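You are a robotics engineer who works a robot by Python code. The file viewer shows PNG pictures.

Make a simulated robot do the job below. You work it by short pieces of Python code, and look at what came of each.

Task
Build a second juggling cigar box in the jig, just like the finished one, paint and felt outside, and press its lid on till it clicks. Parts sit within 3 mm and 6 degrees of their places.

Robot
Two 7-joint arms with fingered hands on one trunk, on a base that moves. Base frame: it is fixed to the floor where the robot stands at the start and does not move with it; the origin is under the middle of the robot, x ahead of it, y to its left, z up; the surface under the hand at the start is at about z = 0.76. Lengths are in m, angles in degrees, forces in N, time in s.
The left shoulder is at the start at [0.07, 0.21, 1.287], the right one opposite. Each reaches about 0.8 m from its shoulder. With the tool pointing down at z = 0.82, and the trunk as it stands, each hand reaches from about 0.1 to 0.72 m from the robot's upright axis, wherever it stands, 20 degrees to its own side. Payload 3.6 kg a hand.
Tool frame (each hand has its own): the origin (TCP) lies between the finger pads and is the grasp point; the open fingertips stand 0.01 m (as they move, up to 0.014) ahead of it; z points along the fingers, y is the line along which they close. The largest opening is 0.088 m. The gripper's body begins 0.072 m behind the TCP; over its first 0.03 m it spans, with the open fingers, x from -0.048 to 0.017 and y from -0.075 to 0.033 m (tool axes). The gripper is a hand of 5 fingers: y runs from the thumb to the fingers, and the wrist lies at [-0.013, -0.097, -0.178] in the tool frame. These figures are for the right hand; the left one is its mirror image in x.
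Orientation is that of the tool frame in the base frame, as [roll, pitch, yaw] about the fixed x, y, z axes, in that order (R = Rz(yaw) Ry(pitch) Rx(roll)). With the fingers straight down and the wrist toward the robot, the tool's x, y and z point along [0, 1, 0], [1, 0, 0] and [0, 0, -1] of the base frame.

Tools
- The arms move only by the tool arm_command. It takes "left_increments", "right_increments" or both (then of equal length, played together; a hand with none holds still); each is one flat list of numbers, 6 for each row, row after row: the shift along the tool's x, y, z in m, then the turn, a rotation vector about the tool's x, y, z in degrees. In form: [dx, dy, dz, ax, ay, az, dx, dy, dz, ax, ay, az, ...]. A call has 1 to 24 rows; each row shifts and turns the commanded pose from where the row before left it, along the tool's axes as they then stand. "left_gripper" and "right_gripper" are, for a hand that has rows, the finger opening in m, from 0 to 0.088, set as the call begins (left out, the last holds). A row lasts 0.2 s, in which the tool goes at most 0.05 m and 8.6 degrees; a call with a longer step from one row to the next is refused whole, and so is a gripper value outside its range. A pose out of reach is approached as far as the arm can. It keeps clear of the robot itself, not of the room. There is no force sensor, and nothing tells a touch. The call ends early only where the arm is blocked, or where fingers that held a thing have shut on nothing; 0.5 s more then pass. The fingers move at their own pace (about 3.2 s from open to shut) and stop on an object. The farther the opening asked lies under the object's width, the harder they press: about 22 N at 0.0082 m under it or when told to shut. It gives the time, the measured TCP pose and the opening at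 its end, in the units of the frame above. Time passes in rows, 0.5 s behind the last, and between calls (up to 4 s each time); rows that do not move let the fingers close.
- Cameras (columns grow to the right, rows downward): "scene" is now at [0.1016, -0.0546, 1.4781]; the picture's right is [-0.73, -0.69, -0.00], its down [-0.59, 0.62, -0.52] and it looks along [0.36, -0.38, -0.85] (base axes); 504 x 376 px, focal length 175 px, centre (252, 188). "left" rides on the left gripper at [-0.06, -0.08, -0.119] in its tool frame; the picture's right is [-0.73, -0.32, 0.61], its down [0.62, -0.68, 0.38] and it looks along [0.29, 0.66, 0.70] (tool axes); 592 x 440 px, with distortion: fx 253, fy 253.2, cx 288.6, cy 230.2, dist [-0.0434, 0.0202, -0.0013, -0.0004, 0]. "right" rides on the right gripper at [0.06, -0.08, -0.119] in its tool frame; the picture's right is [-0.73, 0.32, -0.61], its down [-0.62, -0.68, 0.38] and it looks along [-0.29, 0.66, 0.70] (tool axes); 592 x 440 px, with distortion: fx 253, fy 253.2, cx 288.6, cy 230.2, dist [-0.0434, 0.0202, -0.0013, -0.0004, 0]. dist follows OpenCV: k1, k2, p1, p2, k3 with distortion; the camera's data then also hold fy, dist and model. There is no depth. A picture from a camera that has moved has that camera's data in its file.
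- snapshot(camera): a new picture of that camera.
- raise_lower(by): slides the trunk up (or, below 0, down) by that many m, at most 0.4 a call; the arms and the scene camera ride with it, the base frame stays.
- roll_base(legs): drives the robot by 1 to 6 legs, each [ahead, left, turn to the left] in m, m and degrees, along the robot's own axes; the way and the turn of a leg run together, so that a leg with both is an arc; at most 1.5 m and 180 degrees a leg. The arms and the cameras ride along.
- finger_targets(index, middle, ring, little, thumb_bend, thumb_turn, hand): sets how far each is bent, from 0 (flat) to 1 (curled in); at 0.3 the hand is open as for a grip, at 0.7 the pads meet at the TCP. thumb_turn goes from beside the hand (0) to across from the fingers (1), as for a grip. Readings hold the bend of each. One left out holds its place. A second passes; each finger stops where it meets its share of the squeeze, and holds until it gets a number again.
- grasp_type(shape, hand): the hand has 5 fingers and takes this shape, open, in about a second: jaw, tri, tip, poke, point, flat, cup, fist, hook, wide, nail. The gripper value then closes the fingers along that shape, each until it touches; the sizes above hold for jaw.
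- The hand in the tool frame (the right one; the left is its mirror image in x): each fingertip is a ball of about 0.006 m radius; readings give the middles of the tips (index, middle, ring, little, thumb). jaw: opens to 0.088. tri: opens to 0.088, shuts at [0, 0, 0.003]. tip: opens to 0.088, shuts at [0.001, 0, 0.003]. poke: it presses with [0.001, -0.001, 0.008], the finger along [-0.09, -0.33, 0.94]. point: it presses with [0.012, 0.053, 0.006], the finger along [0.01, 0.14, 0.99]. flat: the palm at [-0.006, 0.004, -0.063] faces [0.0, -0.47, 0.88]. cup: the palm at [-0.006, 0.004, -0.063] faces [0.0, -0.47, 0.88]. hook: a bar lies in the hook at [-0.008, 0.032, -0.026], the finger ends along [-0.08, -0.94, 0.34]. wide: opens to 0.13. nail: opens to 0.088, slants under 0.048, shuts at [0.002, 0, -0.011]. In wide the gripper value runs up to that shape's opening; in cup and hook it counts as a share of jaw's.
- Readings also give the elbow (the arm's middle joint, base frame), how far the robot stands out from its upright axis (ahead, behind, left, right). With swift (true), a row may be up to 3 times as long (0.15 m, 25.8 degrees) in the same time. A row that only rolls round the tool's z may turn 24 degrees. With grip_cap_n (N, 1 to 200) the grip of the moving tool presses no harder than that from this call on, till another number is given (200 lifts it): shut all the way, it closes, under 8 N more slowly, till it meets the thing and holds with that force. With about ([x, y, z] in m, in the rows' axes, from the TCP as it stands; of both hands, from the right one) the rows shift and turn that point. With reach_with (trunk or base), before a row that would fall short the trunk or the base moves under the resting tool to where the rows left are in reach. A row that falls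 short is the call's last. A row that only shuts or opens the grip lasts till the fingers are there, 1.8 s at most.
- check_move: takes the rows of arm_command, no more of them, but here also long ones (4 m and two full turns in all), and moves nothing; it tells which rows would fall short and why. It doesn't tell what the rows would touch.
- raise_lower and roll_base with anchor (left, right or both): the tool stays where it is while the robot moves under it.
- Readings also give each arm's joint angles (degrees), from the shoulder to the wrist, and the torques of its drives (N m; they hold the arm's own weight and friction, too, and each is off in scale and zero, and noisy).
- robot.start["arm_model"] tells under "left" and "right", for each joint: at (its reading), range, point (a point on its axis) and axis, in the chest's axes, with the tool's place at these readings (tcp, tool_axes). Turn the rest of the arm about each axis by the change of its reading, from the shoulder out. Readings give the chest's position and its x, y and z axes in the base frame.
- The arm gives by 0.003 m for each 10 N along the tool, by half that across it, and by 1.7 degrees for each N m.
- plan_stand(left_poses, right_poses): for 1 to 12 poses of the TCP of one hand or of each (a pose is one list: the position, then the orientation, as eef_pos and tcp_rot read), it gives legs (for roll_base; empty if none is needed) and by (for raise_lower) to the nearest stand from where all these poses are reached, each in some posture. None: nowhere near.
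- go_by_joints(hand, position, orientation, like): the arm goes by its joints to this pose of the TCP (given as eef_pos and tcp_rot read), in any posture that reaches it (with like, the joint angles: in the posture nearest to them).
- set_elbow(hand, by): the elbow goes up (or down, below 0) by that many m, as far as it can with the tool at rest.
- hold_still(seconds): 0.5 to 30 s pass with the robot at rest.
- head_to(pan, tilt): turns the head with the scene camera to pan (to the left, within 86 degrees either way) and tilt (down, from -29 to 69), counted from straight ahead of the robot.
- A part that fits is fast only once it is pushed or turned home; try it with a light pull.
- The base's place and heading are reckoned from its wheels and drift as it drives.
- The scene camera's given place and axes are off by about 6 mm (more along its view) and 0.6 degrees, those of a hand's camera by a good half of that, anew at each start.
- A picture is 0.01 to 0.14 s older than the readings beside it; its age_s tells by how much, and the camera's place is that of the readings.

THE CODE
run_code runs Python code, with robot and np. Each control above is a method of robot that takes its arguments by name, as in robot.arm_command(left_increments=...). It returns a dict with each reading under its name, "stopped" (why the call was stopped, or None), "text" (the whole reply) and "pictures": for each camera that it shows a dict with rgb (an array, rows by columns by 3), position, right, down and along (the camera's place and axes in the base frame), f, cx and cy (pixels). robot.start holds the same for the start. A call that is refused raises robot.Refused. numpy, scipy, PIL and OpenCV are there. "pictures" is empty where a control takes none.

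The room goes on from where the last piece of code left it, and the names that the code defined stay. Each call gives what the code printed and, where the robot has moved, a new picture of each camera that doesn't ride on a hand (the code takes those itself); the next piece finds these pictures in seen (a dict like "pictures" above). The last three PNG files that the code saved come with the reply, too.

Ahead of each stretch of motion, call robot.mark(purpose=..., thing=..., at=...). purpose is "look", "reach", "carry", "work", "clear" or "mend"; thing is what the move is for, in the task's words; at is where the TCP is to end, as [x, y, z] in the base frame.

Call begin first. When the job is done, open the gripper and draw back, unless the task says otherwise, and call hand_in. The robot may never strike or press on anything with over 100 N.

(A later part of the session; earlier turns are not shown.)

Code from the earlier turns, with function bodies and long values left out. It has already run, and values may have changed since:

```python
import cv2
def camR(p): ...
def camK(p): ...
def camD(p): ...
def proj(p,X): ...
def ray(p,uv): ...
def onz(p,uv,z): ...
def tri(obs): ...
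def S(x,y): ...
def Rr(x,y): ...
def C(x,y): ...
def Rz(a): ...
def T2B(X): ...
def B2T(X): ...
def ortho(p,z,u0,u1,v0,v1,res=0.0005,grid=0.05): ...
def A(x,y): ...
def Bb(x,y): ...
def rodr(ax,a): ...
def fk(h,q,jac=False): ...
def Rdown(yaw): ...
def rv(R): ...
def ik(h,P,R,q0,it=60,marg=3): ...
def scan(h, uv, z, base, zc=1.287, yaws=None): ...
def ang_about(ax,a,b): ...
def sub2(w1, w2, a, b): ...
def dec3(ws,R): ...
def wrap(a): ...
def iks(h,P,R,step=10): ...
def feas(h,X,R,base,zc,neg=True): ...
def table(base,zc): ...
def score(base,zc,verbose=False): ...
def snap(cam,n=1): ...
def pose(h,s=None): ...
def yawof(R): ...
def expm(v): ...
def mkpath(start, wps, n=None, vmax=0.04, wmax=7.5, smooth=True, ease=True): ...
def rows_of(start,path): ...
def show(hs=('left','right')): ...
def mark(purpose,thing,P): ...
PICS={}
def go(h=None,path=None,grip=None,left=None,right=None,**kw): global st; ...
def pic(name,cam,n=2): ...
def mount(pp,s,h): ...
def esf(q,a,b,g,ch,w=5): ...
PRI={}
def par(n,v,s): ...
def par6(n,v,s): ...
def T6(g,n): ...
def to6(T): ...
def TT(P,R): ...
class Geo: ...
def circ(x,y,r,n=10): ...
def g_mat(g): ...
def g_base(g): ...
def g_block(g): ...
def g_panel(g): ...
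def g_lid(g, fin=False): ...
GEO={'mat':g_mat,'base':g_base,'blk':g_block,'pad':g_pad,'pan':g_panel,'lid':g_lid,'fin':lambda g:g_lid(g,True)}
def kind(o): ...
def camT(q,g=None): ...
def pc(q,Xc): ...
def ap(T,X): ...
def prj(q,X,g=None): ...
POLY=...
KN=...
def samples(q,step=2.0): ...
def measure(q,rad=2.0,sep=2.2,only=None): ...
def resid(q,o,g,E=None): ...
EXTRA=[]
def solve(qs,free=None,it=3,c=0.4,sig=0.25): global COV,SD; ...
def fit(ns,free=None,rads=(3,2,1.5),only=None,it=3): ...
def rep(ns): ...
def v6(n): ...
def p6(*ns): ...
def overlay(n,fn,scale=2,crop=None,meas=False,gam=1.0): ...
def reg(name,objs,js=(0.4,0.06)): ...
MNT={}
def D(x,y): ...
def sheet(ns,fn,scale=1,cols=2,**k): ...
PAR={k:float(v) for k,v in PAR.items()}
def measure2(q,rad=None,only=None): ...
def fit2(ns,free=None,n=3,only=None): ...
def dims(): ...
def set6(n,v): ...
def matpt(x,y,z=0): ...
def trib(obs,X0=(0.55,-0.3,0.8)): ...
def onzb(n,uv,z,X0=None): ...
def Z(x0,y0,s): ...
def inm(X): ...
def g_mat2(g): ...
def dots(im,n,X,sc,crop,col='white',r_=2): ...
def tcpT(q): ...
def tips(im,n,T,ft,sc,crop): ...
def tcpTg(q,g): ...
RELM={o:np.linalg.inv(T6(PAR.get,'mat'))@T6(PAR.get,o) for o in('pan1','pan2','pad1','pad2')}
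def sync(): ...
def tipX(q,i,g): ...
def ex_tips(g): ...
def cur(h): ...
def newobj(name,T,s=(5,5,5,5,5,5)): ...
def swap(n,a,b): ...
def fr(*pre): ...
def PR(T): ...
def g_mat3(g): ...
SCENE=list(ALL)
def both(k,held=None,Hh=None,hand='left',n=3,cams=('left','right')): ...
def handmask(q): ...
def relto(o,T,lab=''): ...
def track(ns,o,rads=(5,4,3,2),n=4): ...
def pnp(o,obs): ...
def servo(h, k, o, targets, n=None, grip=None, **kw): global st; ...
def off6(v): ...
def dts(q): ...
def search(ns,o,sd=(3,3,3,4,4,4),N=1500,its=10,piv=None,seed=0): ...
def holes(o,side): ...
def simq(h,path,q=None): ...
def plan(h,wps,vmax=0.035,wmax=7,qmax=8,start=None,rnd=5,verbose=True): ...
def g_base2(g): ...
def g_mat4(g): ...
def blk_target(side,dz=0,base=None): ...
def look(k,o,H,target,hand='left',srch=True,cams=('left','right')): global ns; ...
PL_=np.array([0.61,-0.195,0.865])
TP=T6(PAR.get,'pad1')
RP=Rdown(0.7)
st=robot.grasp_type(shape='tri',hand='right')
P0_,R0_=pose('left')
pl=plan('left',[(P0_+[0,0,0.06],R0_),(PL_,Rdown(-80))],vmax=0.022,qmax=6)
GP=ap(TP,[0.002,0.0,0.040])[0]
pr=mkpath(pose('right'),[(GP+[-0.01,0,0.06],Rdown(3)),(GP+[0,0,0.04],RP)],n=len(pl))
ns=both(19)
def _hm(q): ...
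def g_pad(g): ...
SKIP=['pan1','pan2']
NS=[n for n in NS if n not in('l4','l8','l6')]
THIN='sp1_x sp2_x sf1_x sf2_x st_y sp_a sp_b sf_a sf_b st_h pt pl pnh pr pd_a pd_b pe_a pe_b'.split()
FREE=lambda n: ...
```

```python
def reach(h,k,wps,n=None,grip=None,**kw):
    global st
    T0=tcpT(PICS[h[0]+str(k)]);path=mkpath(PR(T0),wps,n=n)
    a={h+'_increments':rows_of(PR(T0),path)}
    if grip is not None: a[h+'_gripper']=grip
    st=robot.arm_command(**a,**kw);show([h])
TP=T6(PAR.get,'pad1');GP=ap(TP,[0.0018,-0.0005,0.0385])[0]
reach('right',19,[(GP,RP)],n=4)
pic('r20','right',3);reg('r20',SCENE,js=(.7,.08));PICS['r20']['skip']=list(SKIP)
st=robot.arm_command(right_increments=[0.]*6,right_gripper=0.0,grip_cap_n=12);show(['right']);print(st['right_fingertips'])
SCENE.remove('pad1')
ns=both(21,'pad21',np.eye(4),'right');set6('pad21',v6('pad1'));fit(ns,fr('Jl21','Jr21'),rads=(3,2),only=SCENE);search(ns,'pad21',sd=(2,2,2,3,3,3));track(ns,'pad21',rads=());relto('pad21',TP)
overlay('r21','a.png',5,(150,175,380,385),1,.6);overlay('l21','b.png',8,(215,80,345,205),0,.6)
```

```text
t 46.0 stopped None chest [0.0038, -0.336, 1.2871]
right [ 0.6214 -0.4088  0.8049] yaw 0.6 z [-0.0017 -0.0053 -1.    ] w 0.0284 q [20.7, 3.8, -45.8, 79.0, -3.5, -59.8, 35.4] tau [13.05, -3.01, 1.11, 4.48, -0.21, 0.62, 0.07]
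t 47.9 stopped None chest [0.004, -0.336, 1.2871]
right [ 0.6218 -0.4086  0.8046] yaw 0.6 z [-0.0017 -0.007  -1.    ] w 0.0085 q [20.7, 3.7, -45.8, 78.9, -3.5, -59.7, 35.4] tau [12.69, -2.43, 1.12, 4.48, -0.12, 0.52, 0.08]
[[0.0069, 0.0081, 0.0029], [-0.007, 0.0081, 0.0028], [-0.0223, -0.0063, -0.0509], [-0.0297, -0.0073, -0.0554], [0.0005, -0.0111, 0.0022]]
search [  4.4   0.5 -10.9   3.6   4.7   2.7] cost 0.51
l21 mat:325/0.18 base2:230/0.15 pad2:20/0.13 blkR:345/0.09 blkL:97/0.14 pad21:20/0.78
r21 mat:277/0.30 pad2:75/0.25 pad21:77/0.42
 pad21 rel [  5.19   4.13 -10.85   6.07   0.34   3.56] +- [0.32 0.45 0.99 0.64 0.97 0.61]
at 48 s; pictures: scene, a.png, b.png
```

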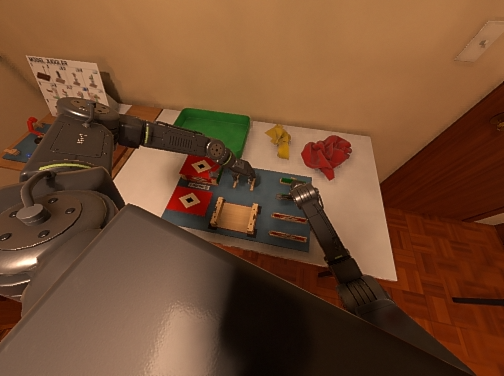

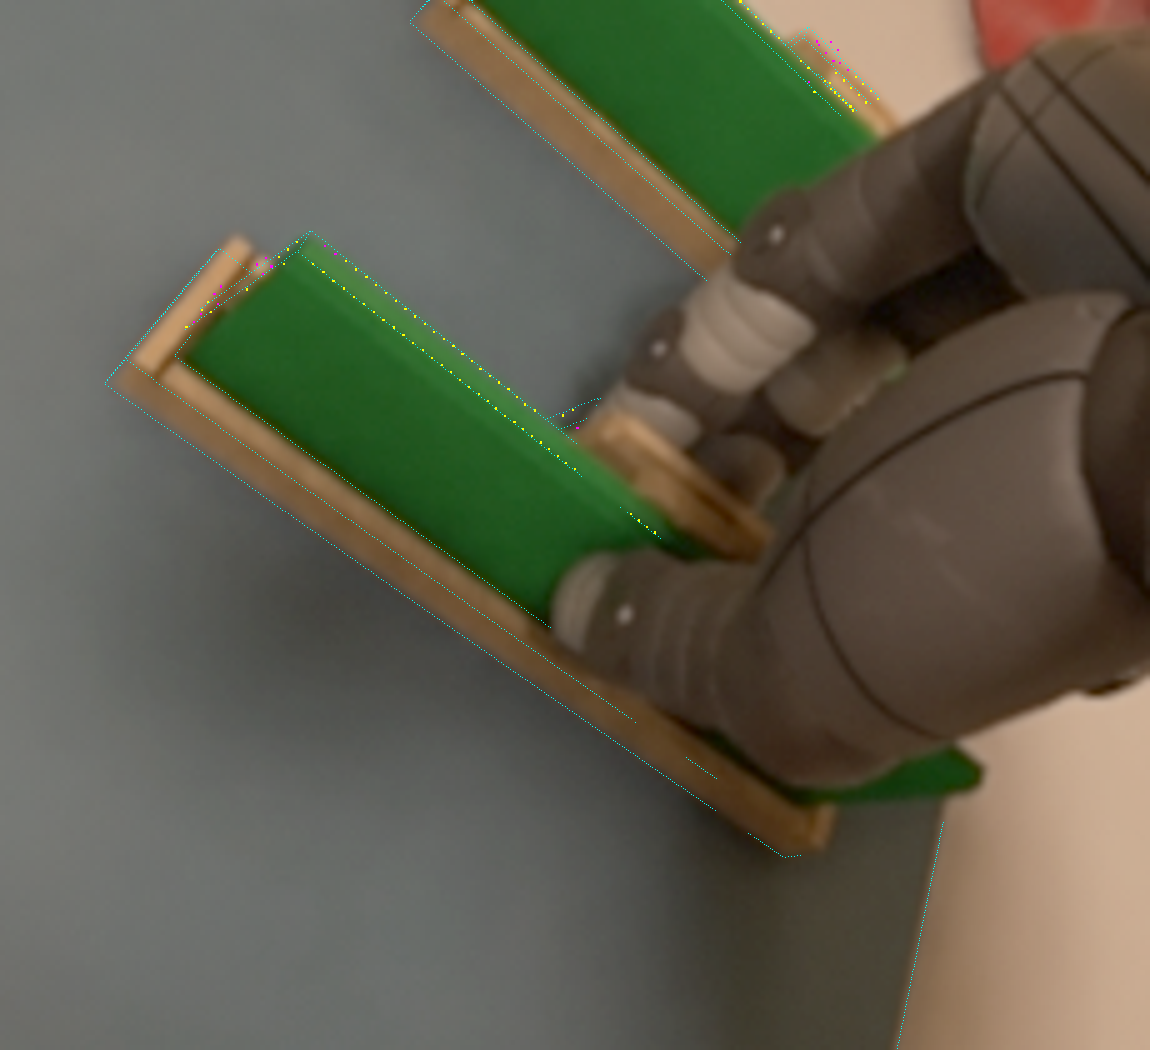

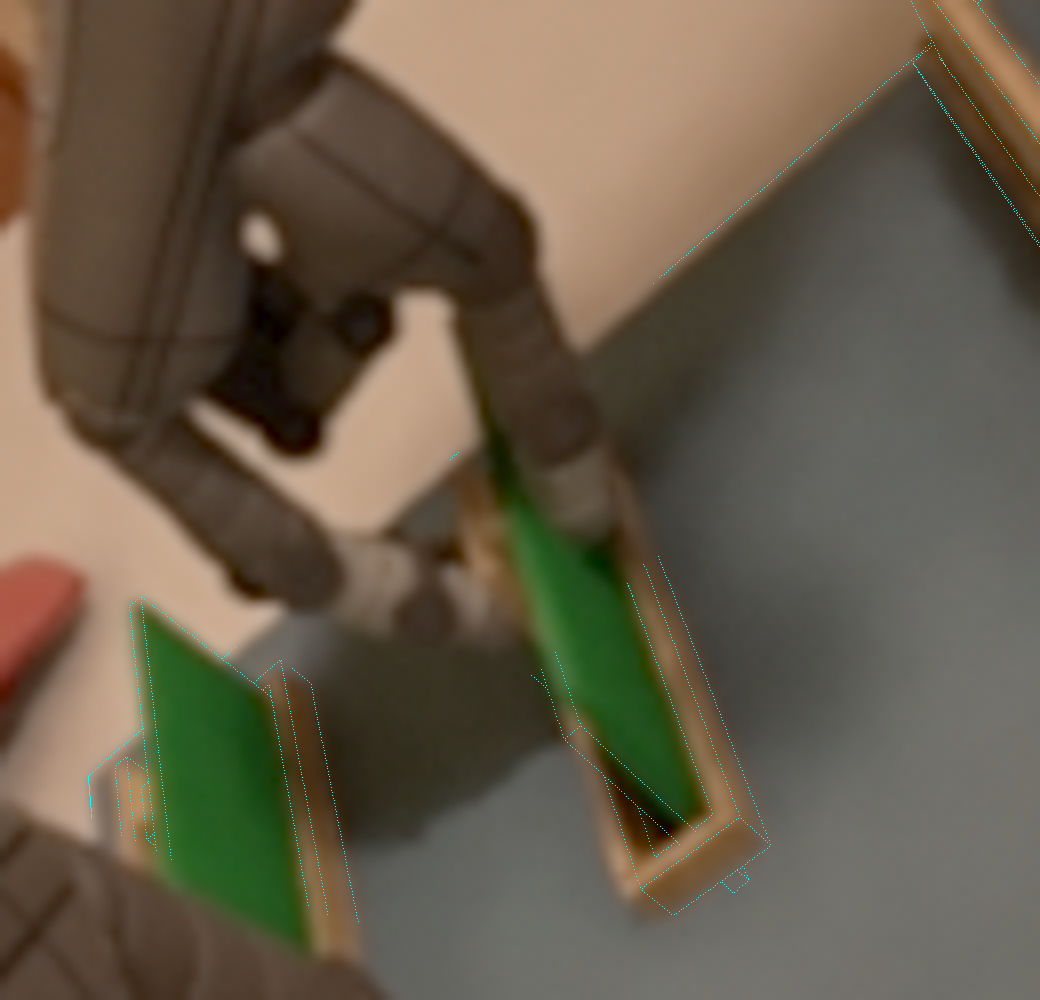

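```python
POLY0={k:list(v) for k,v in POLY.items()}
_hm0=_hm
def _hm(q):
    h=q['cam']
    if h in POLY:
        f=np.clip((0.036-q['st'][h+'_width'])/0.026,0,1.25);pl_=np.array(POLY0[h],float)
        if h=='left': pl_[12:15]+=np.array([[-10,-27],[-3,-25],[0,-20]])*f
        else: pl_[12:14]+=np.array([[2,-22],[-3,-26]])*f
        POLY[h]=pl_
    return _hm0(q)
def pad_target(blk,dz=0): return T6(PAR.get,blk)@TT([(PAR['bt']+0.6)/1000,0,dz],Rz(np.pi))
H=np.linalg.inv(tcpT(PICS['r21']))@TP@off6([-1,0,0,0,0,0])
Pt,Rt=PR(pad_target('blkR',0.043+0.016)@np.linalg.inv(H));print(Pt,yawof(Rt))
P0_,R0_=pose('right')
path=plan('right',[(P0_+[0,0,0.05],R0_),(P0_+[-0.03,0.005,0.085],Rdown(15)),(Pt+[0,-0.03,0.03],Rdown(85)),(Pt,Rt)])
path=[(P0_+[0,0,0.006],R0_)]+path
print(np.round(simq('right',path)[::3]))
ck=robot.check_move(right_increments=rows_of(pose('right'),path))['text'];print(ck)
if ck.startswith('every'):
    mark('carry','first felt pad',PR(pad_target('blkR',0.013)@np.linalg.inv(H))[0])
    go('right',path);show(['right']);print(st['right_fingertips'])
    ns=both(22,'pad22',H,'right');fit(ns,fr('Jl22','Jr22'),rads=(4,3,2),only=SCENE)
    overlay('r22','a.png',3,(50,50,450,400),0,.7);overlay('l22','b.png',5,(330,0,592,230),0,.7)
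```

```text
[ 0.486  -0.2698  0.8696] 90.1187189977846
rows 16 q end [ 33.   9. -66.  92.  57. -67. -40.] min|q6| 59
[[ 21.   4. -46.  79.  -4. -60.  35.]
 [ 22.   6. -45.  89.   1. -68.  32.]
 [ 22.  13. -48. 101.  16. -70.  17.]
 [ 25.  16. -53. 103.  30. -68.   1.]
 [ 29.  17. -58. 103.  43. -67. -15.]
 [ 33.  15. -63. 101.  55. -69. -31.]]
every row is in reach
right fingertips at the last pose, as now bent (base frame): [[0.353, -0.416, 0.868], [0.366, -0.421, 0.868], [0.374, -0.439, 0.922], [0.382, -0.444, 0.927], [0.353, -0.436, 0.869]]
t 51.9 stopped None chest [0.0038, -0.336, 1.2872]
right [ 0.486  -0.2694  0.8705] yaw 90.1 z [ 0.0104  0.014  -0.9998] w 0.008 q [38.3, 11.1, -73.3, 92.4, 60.4, -61.6, -36.2] tau [12.96, -2.53, 3.19, 3.49, 0.23, 0.63, 0.02]
[[0.0069, 0.0081, 0.0029], [-0.007, 0.0081, 0.0028], [-0.0217, -0.0037, -0.0546], [-0.03, -0.0048, -0.0588], [0.0005, -0.0111, 0.0022]]
at 52 s; pictures: scene, a.png, b.png
```

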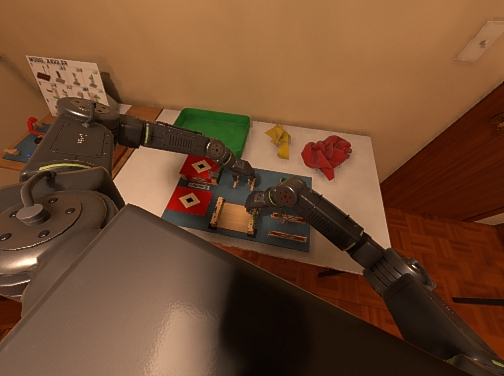

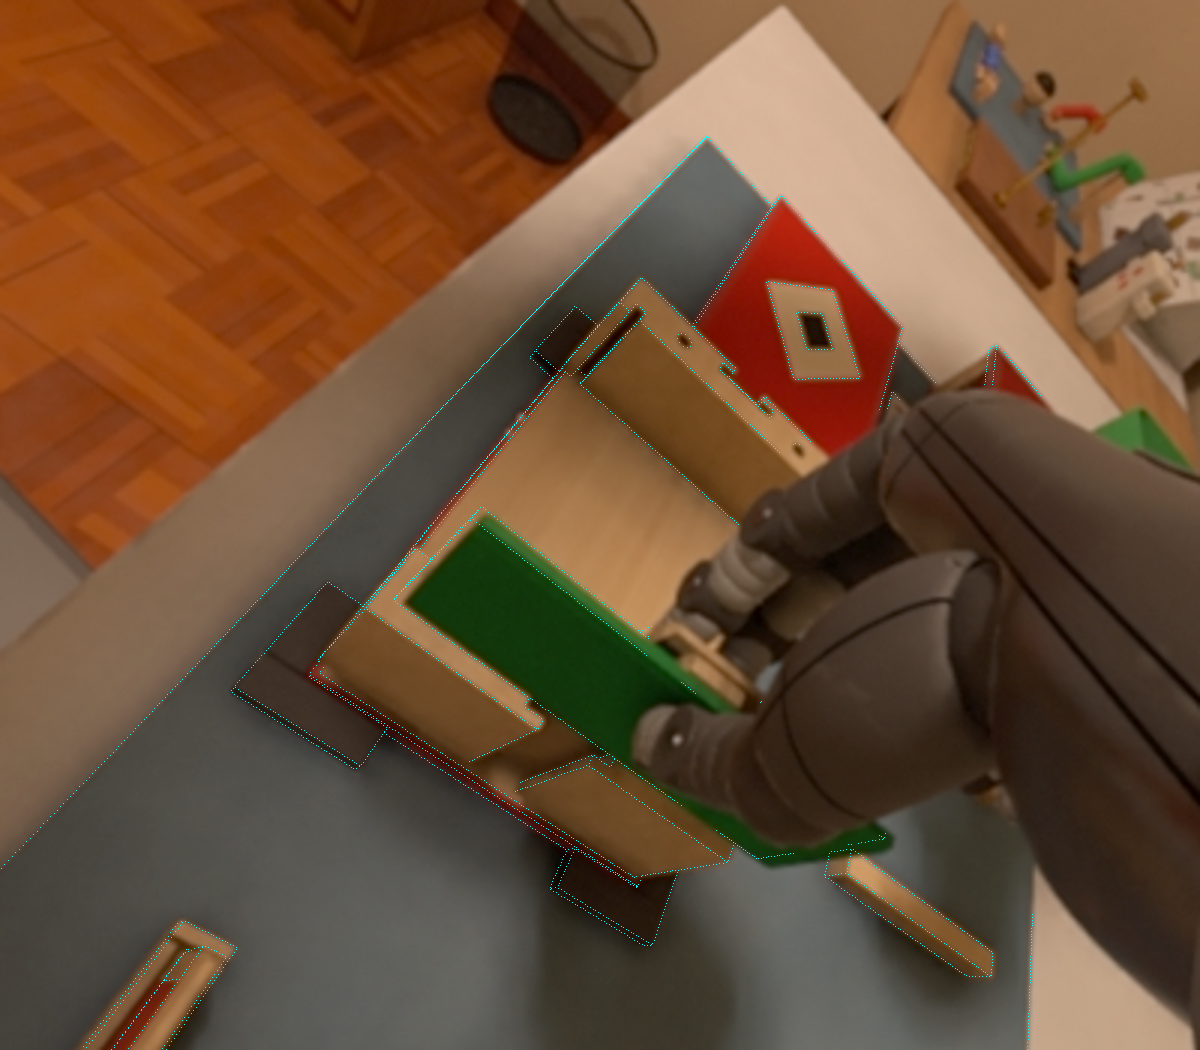

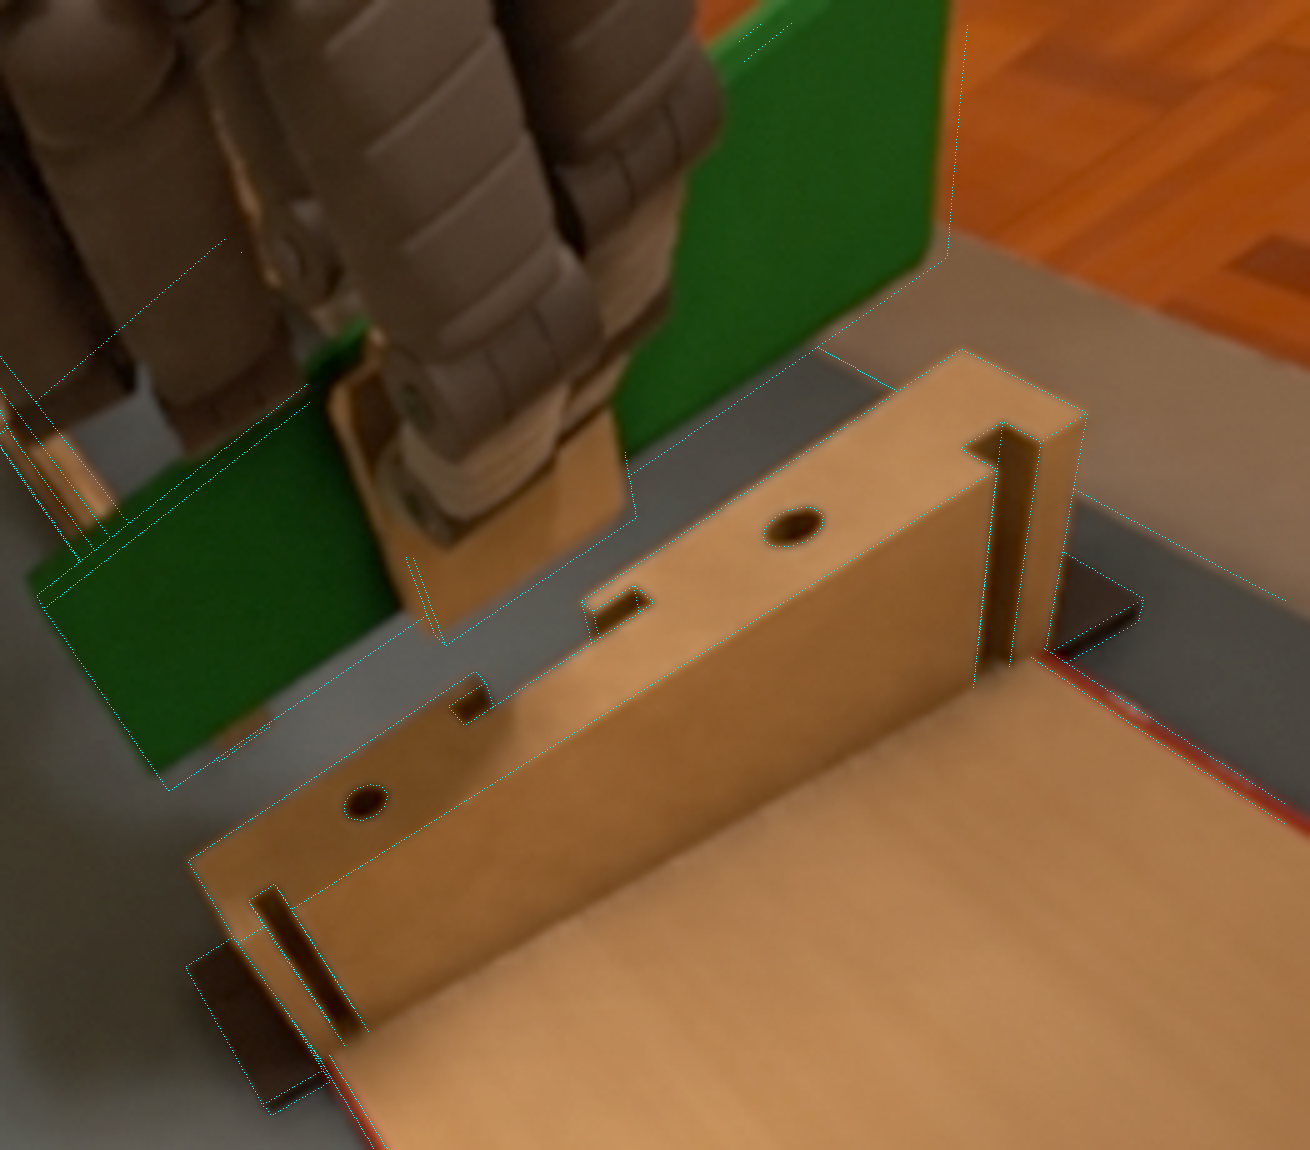

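```python
def handmask(q):
    m=_hm(q)
    if q['cam']=='scene' or q.get('old'): return m
    h='left' if q['cam']=='right' else 'right';T=TT(*pose(h,q['st']));sx=1 if h=='left' else -1;ft=np.array(q['st'][h+'_fingertips'])+[0,0,.002]
    caps=[]
    for f in ft[:4]:
        if f[2]<-.03: mid=np.array([f[0],0,-.025])
        else: mid=np.array([f[0],f[1]*.6+.022,-.022+min(0,f[2])])
        caps+=[(f,mid,.0075),(mid,(f[0],.025,-.058),.010)]
    caps+=[((sx*.012,.005,-.075),(sx*.013,-.097,-.178),.034),(ft[4],(0,ft[4][1]*.6-.02,-.03),.009),((0,ft[4][1]*.6-.02,-.03),(0,-.03,-.085),.016)]
    Ci=np.linalg.inv(camT(q))
    for a,b,r_ in caps:
        X=ap(T,np.linspace(a,b,12));Xc=ap(Ci,X)
        for uv,xc in zip(prj(q,X),Xc):
            if xc[2]>.03 and np.hypot(*xc[:2])<2*xc[2]: cv2.circle(m,(int(uv[0]),int(uv[1])),int(r_/xc[2]*q['f']*1.1+2),1,-1)
    return m
search(ns,'pad22',sd=(2,2,2,2,2,2));track(ns,'pad22',rads=());relto('pad22',pad_target('blkR',0.0429))
PADD='ft fl fh kn kk kd0 kd1 kz0 kz1 nz0 nz1'.split()
NS+=ns
for n in NS:
    if n in('r0','r2','l3b','l13','r19'): PICS[n]['skip']=['pan1','pan2','pad1','pad2']
fit2(NS,FREE,3);sync();rep(NS[-4:]);print({k:round(PAR[k],2) for k in PADD});p6('Mright','Jr22','Jl22');relto('blkL',blk_target(1));relto('blkR',blk_target(-1));relto('pad22',pad_target('blkR',0.0429))
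overlay('r22','a.png',5,(120,200,360,370),1,.7);overlay('l22','b.png',6,(330,0,560,180),1,.7)
```

```text
search [-1.1 -1.3  1.7 -0.8 -0.4 -0.7] cost 0.66
l22 mat:326/0.19 base2:229/0.15 pad2:20/0.11 blkR:343/0.12 blkL:96/0.13 pad22:187/0.37
r22 mat:302/0.19 base2:178/0.28 lid:125/0.27 fin:17/0.05 blkR:144/0.21 blkL:166/0.43 pad22:171/0.22
 pad22 rel [ 0.14 -1.19 18.29 -0.87 -1.1  -0.99] +- [0.06 0.06 0.07 0.09 0.12 0.06]
l19 mat:320/0.17 base2:111/0.50 pad1:54/0.24 pad2:18/0.12 blkR:344/0.10 blkL:91/0.10
r19 mat:349/0.15
l22 mat:324/0.18 base2:110/0.58 pad2:18/0.12 blkR:342/0.12 blkL:90/0.12 pad22:192/0.19
r22 mat:294/0.21 base2:91/1.40 lid:125/0.22 fin:17/0.12 blkR:144/0.12 blkL:142/0.14 pad22:170/0.23
{'ft': np.float64(3.21), 'fl': np.float64(54.01), 'fh': np.float64(41.75), 'kn': np.float64(7.0), 'kk': np.float64(13.57), 'kd0': np.float64(4.38), 'kd1': np.float64(7.6), 'kz0': np.float64(0.34), 'kz1': np.float64(41.84), 'nz0': np.float64(3.0), 'nz1': np.float64(39.52)}
  Mright [-0.89 -0.1   1.53  0.12  0.14 -0.05] +- [0.44 0.4  0.55 0.05 0.05 0.05]
    Jr22 [ 0.45  0.99 -0.32  0.1   0.12 -0.01] +- [0.33 0.33 0.35 0.04 0.04 0.04]
    Jl22 [ 0.05 -0.63 -0.33 -0.05 -0.   -0.  ] +- [0.24 0.26 0.22 0.04 0.04 0.03]
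 blkL rel [-0.84 -0.17  0.37  0.    0.    0.08] +- [0.26 0.25 0.53 0.   0.   0.09]
 blkR rel [ 0.49  0.04  0.35  0.    0.   -0.39] +- [0.24 0.23 0.52 0.   0.   0.06]
 pad22 rel [ 0.05 -0.96 18.2  -0.91 -1.19 -0.98] +- [0.25 0.24 0.53 0.09 0.13 0.09]
at 52 s; pictures: a.png, b.png
```

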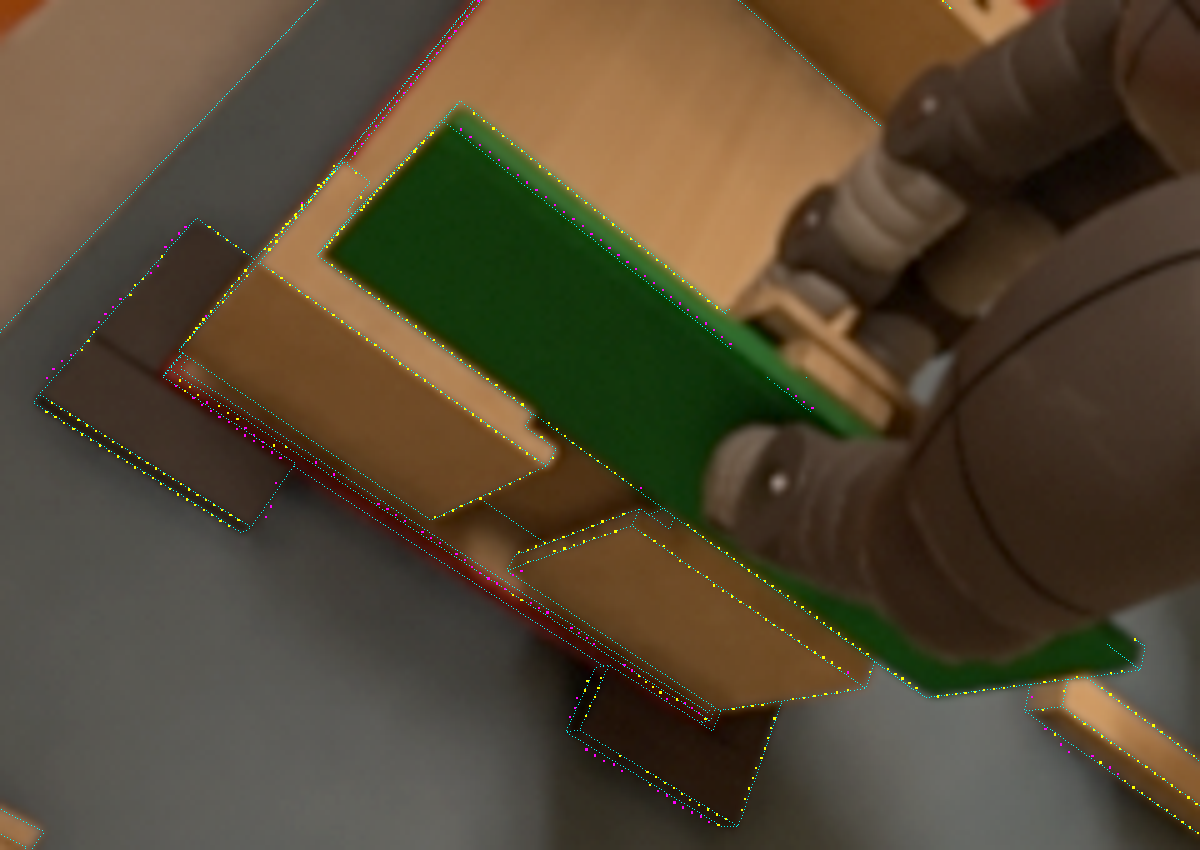

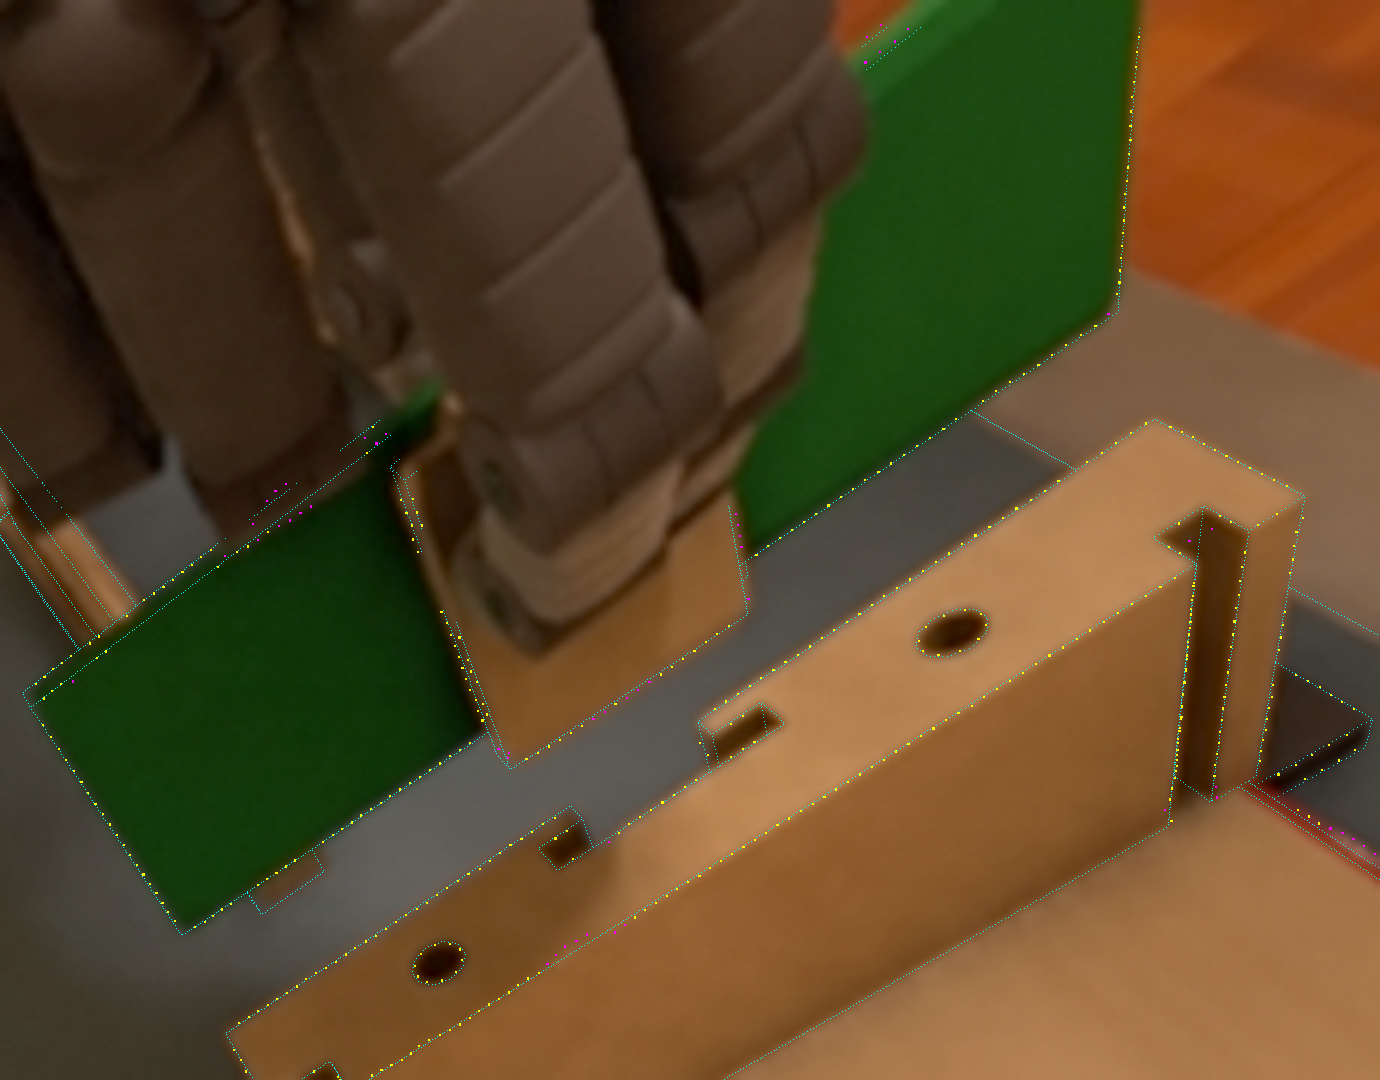

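```python
for k,v in dict(b_dz=0.15,W=57.3,L=87.3,tb=6.0,b_in=1.7).items(): par(k,v,0)
set6('base2',[484.8,-188.3,PAR['mat.z'],0,0,0.63]);set6('base',[485.3,-188.1,PAR['mat.z'],0,0,0.65])
PICS['l22']['masks']=[[(330,0),(480,0),(470,12),(402,64),(388,78),(366,90),(330,80)]]
fit2(NS,FREE,2);sync();rep(NS[-4:]);print({k:round(float(PAR[k]),2) for k in PADD});relto('blkL',blk_target(1));relto('blkR',blk_target(-1))
PT=pad_target('blkR',0.0429);relto('pad22',PT)
H=servo('right',22,'pad22',[PT@off6([0,0,3,0,0,0])],n=3)
look(23,'pad23',H,PT,'right',False)
overlay('r23','a.png',4,(120,200,360,370),1,.7);overlay('l23','b.png',6,(330,0,560,190),1,.7)
```

```text
l19 mat:321/0.17 base2:228/0.12 pad1:55/0.25 pad2:17/0.12 blkR:392/0.10 blkL:95/0.11
r19 mat:348/0.16
l22 mat:323/0.19 base2:227/0.15 pad2:18/0.10 blkR:391/0.13 blkL:94/0.11 pad22:166/0.17
r22 mat:295/0.23 base2:188/0.17 lid:125/0.21 fin:18/0.15 blkR:184/0.20 blkL:169/0.15 pad22:170/0.23
{'ft': 3.2, 'fl': 54.02, 'fh': 41.77, 'kn': 7.0, 'kk': 13.62, 'kd0': 4.4, 'kd1': 7.68, 'kz0': 0.34, 'kz1': 41.78, 'nz0': 3.0, 'nz1': 39.56}
 blkL rel [-0.15  0.13  0.01  0.    0.    0.03] +- [0.25 0.23 0.53 0.   0.   0.09]
 blkR rel [-0.18 -0.31  0.02  0.    0.   -0.43] +- [0.23 0.23 0.52 0.   0.   0.06]
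 pad22 rel [ 0.02 -0.95 18.18 -0.91 -1.17 -0.98] +- [0.24 0.24 0.53 0.09 0.13 0.09]
t 52.9 stopped None chest [0.0041, -0.3359, 1.2872]
right [ 0.485  -0.2672  0.8557] yaw 91.1 z [-0.0034 -0.0053 -1.    ] w 0.0079 q [38.1, 9.9, -74.1, 89.0, 61.0, -61.3, -38.4] tau [13.16, -2.91, 3.1, 3.7, 0.28, 0.6, -0.02]
l23 mat:327/0.17 base2:226/0.11 pad2:19/0.11 blkR:369/0.16 blkL:92/0.10 pad23:141/0.87
r23 mat:304/0.26 base2:192/0.16 lid:142/0.19 fin:32/0.13 blkR:135/0.23 blkL:175/0.15 pad23:21/0.66
slip pad23 rel [ 2.    0.57  0.55  1.74 -0.56  0.5 ] +- [0.11 0.21 0.16 0.22 0.41 0.21]
 pad23 rel [ 2.34  0.08  3.61  1.59 -0.7   0.44] +- [0.11 0.21 0.16 0.22 0.41 0.21]
at 53 s; pictures: scene, a.png, b.png
```

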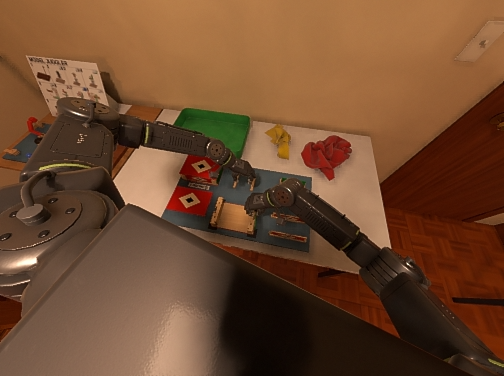

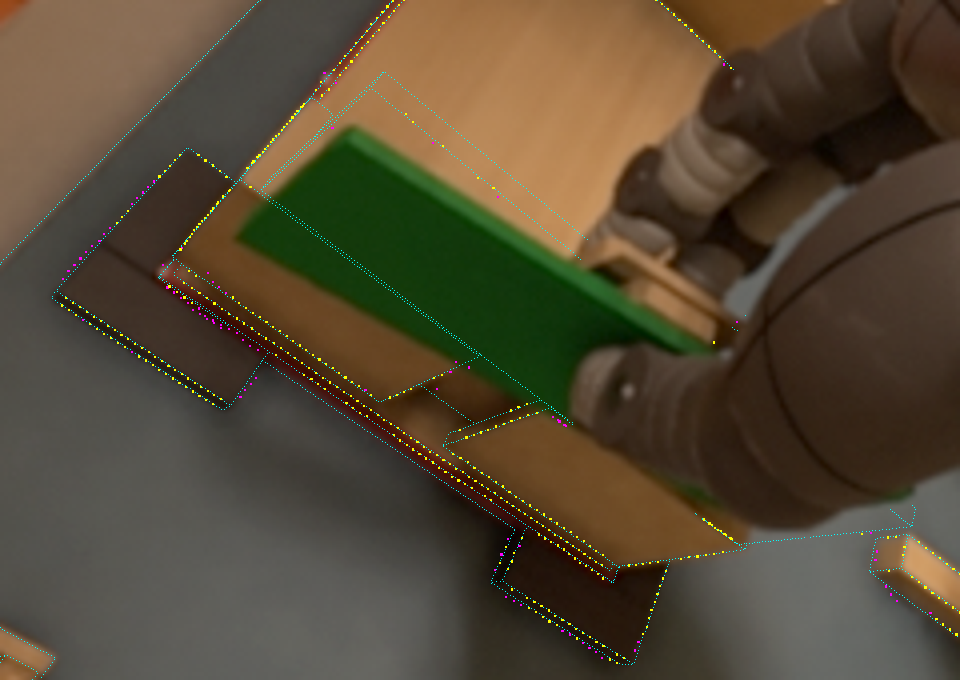

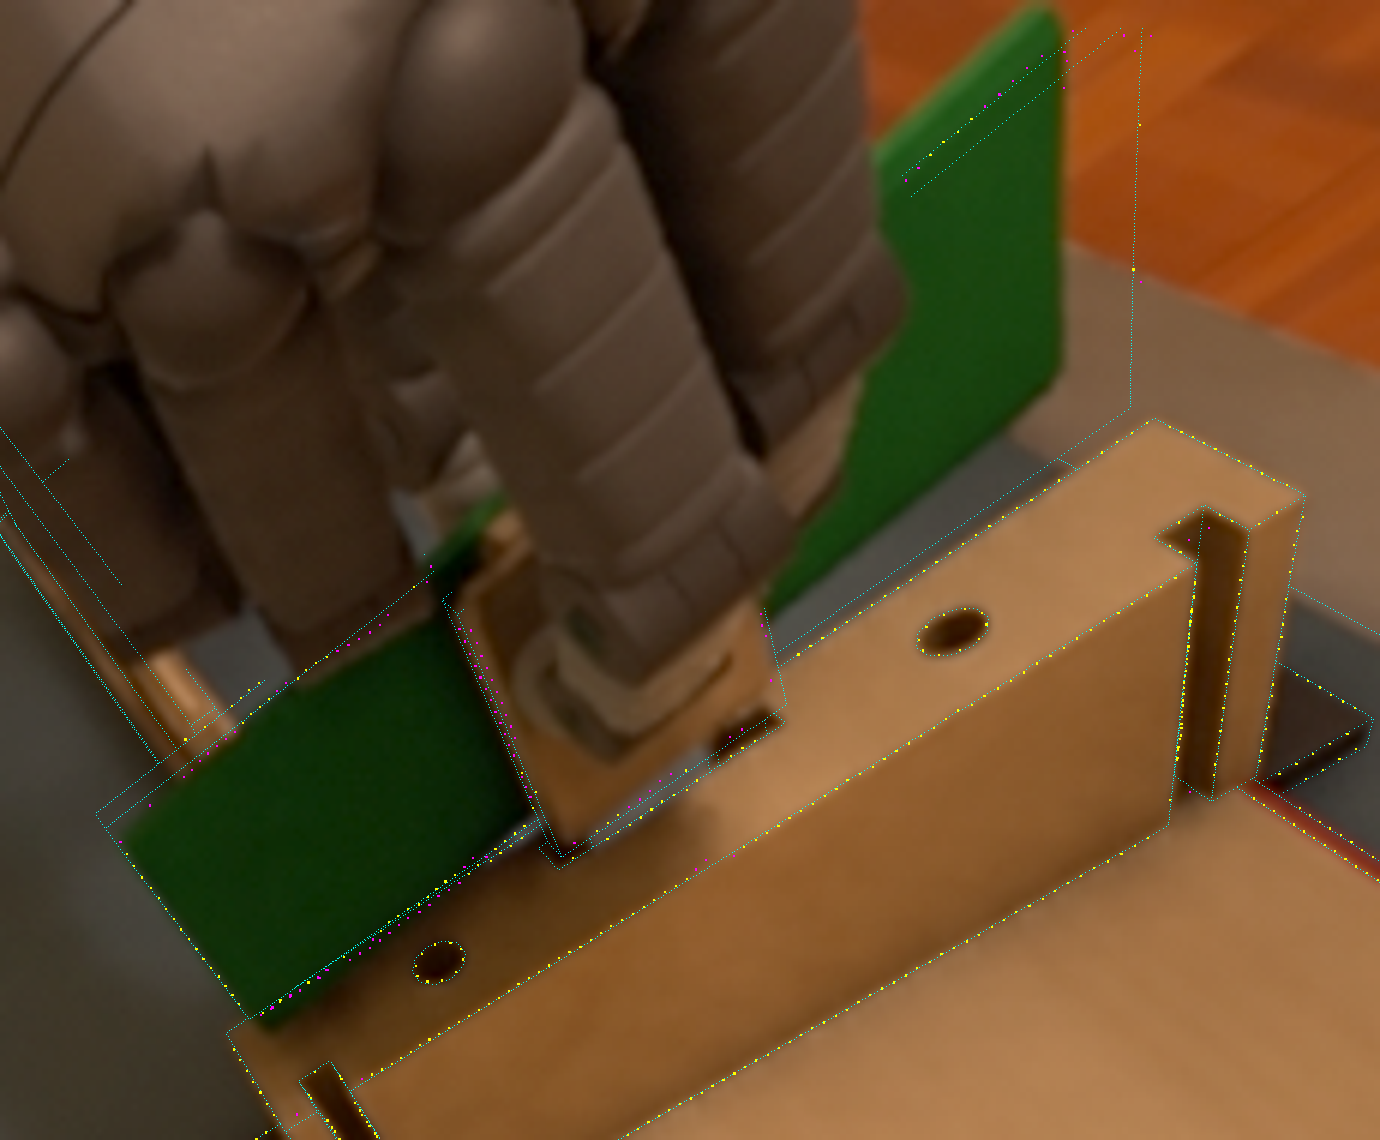

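```python
print(st['right_fingertips'],st['right_bend'],PICS['r22']['st']['right_bend'])
set6('pad23',to6(PT@off6([0,0,3,0,0,9])));search(ns,'pad23',sd=(2,2,2,3,3,4));track(ns,'pad23',rads=());relto('pad23',PT);relto('pad23',tcpT(PICS['r23'])@H,'slip')
H23=np.linalg.inv(tcpT(PICS['r23']))@T6(PAR.get,'pad23')
look(24,'pad24',H23,PT,'right',True)
overlay('r24','a.png',5,(120,200,360,370),1,.7);overlay('l24','b.png',5,(330,0,560,190),1,.7)
```

```text
[[0.0068, 0.007, 0.0022], [-0.0059, 0.0089, 0.0028], [-0.0217, -0.0037, -0.0546], [-0.03, -0.0048, -0.0588], [-0.0012, -0.0115, 0.0022]] [0.69, 0.68, 1.0, 1.0, 0.64, 1.0] [0.68, 0.68, 1.0, 1.0, 0.64, 1.0]
search [ 0.2 -0.6  0.3  1.5  0.2 -1.2] cost 0.69
l23 mat:328/0.18 base2:226/0.10 pad2:19/0.10 blkR:354/0.16 blkL:95/0.12 pad23:205/0.29
r23 mat:304/0.24 base2:193/0.15 lid:142/0.19 fin:31/0.17 blkR:130/0.23 blkL:175/0.14 pad23:121/0.21
 pad23 rel [ 0.03  0.06  3.21  1.56 -0.06  7.66] +- [0.07 0.09 0.09 0.12 0.11 0.1 ]
slip pad23 rel [-0.29  0.52  0.11  1.73  0.05  7.72] +- [0.07 0.09 0.09 0.12 0.11 0.1 ]
search [-1.6 -0.3 -1.5  0.   0.2 -0. ] cost 0.66
l24 mat:328/0.18 base2:226/0.11 pad2:21/0.09 blkR:355/0.16 blkL:94/0.11 pad24:208/0.28
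r24 mat:306/0.25 base2:197/0.15 lid:142/0.16 fin:32/0.16 blkR:128/0.26 blkL:175/0.15 pad24:121/0.19
slip pad24 rel [ 0.01  0.01 -0.01  0.02 -0.02  0.  ] +- [0.07 0.09 0.09 0.12 0.11 0.1 ]
 pad24 rel [ 0.04  0.08  3.2   1.58 -0.07  7.66] +- [0.07 0.09 0.09 0.12 0.11 0.1 ]
at 53 s; pictures: a.png, b.png
```

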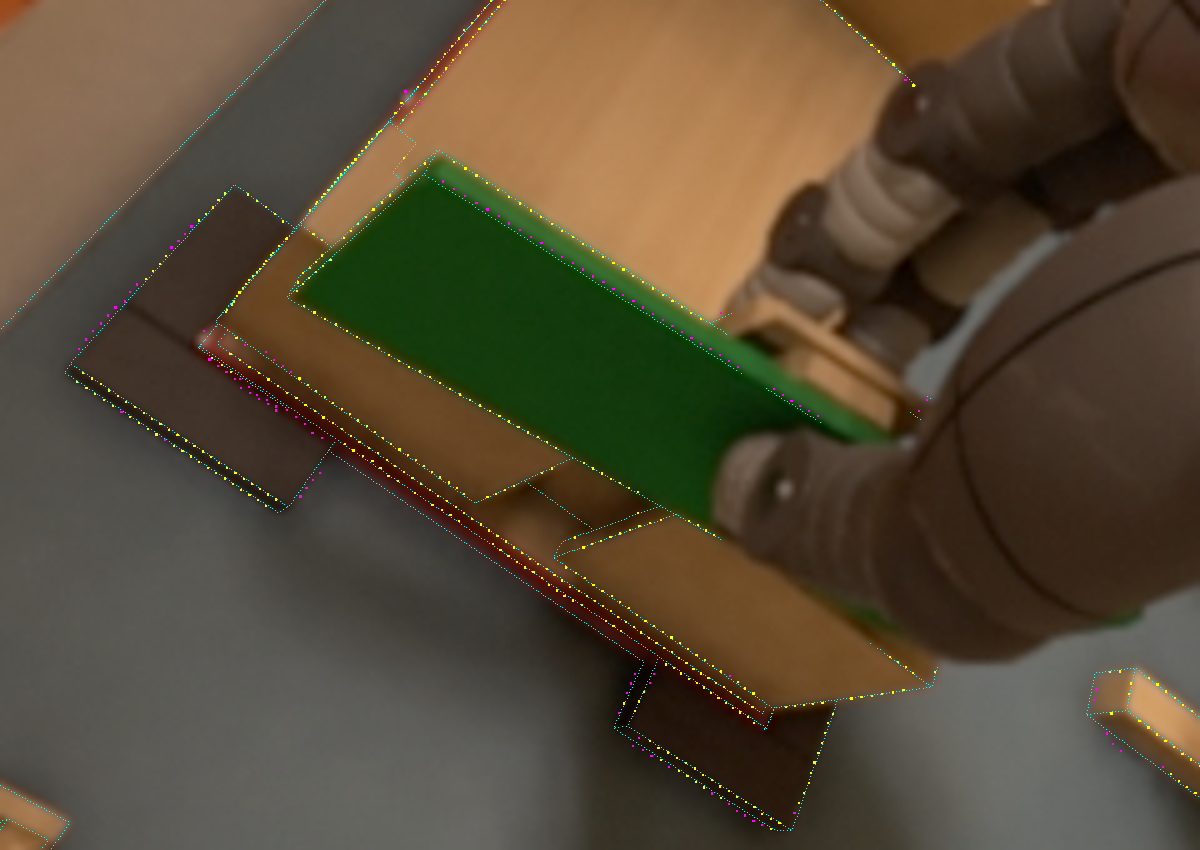

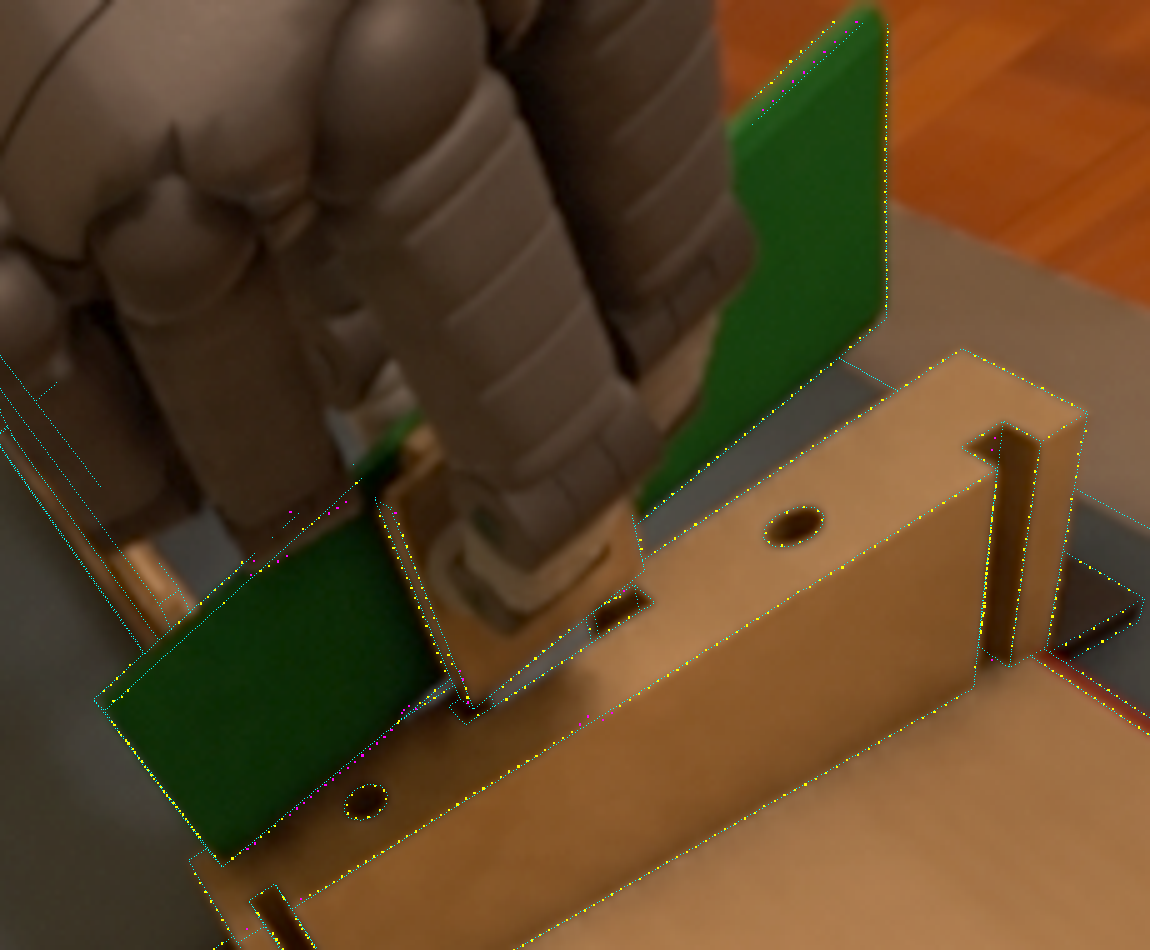

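```python
H=servo('right',24,'pad24',[PT@off6(v) for v in([0,0,3.2,-0.5,0,5.5],[0,0,2.4,-2.5,0,3.2],[0,0,1.3,-2.8,0,1.8],[0,0,1.1,-2.8,0,-0.8])])
def key(o,T): 
    X=ap(np.linalg.inv(T)@T6(PAR.get,o),np.array([[6,13.3,0],[6,-13.3,0],[0,54,0],[0,-54,0]])/1000)*1000
    print('key corners',np.round(X[:2]-[[6,13.3,0],[6,-13.3,0]],2).tolist(),'end gaps',np.round(0.6-X[2:,0],2),'end z',np.round(X[2:,2],2))
look(25,'pad25',H,PT,'right');key('pad25',PT);print(st['right_fingertips'])
overlay('l25','b.png',6,(330,0,560,190),1,.7)
```

```text
t 54.2 stopped None chest [0.0037, -0.336, 1.2872]
right [ 0.4828 -0.2689  0.8536] yaw 82.6 z [ 0.0714 -0.0057 -0.9974] w 0.0082 q [34.2, 12.2, -74.0, 95.1, 48.3, -57.7, -27.2] tau [11.86, -2.65, 2.95, 3.8, 0.22, 0.7, 0.16]
search [-1.2  0.3  0.2 -0.4  1.1 -0.7] cost 0.70
l25 mat:325/0.18 base2:227/0.14 pad2:19/0.18 blkR:370/0.14 blkL:93/0.11 pad25:185/0.28
r25 mat:311/0.28 base2:217/0.15 lid:154/0.23 fin:72/0.42 blkR:131/0.23 blkL:217/0.14 pad25:115/0.14
slip pad25 rel [-0.53 -0.16  0.16 -0.11  1.06 -0.9 ] +- [0.07 0.07 0.09 0.11 0.12 0.1 ]
 pad25 rel [-0.81  0.48  0.49 -2.82  1.03 -1.54] +- [0.07 0.07 0.09 0.11 0.12 0.1 ]
key corners [[-0.46, 0.3, -0.27], [-1.16, 0.34, 1.04]] end gaps [-0.01  2.83] end z [-2.17  3.15]
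[[0.0068, 0.007, 0.0022], [-0.0071, 0.0093, 0.0032], [-0.0217, -0.0037, -0.0546], [-0.03, -0.0048, -0.0588], [-0.0012, -0.0115, 0.0022]]
at 54 s; pictures: scene, b.png
```

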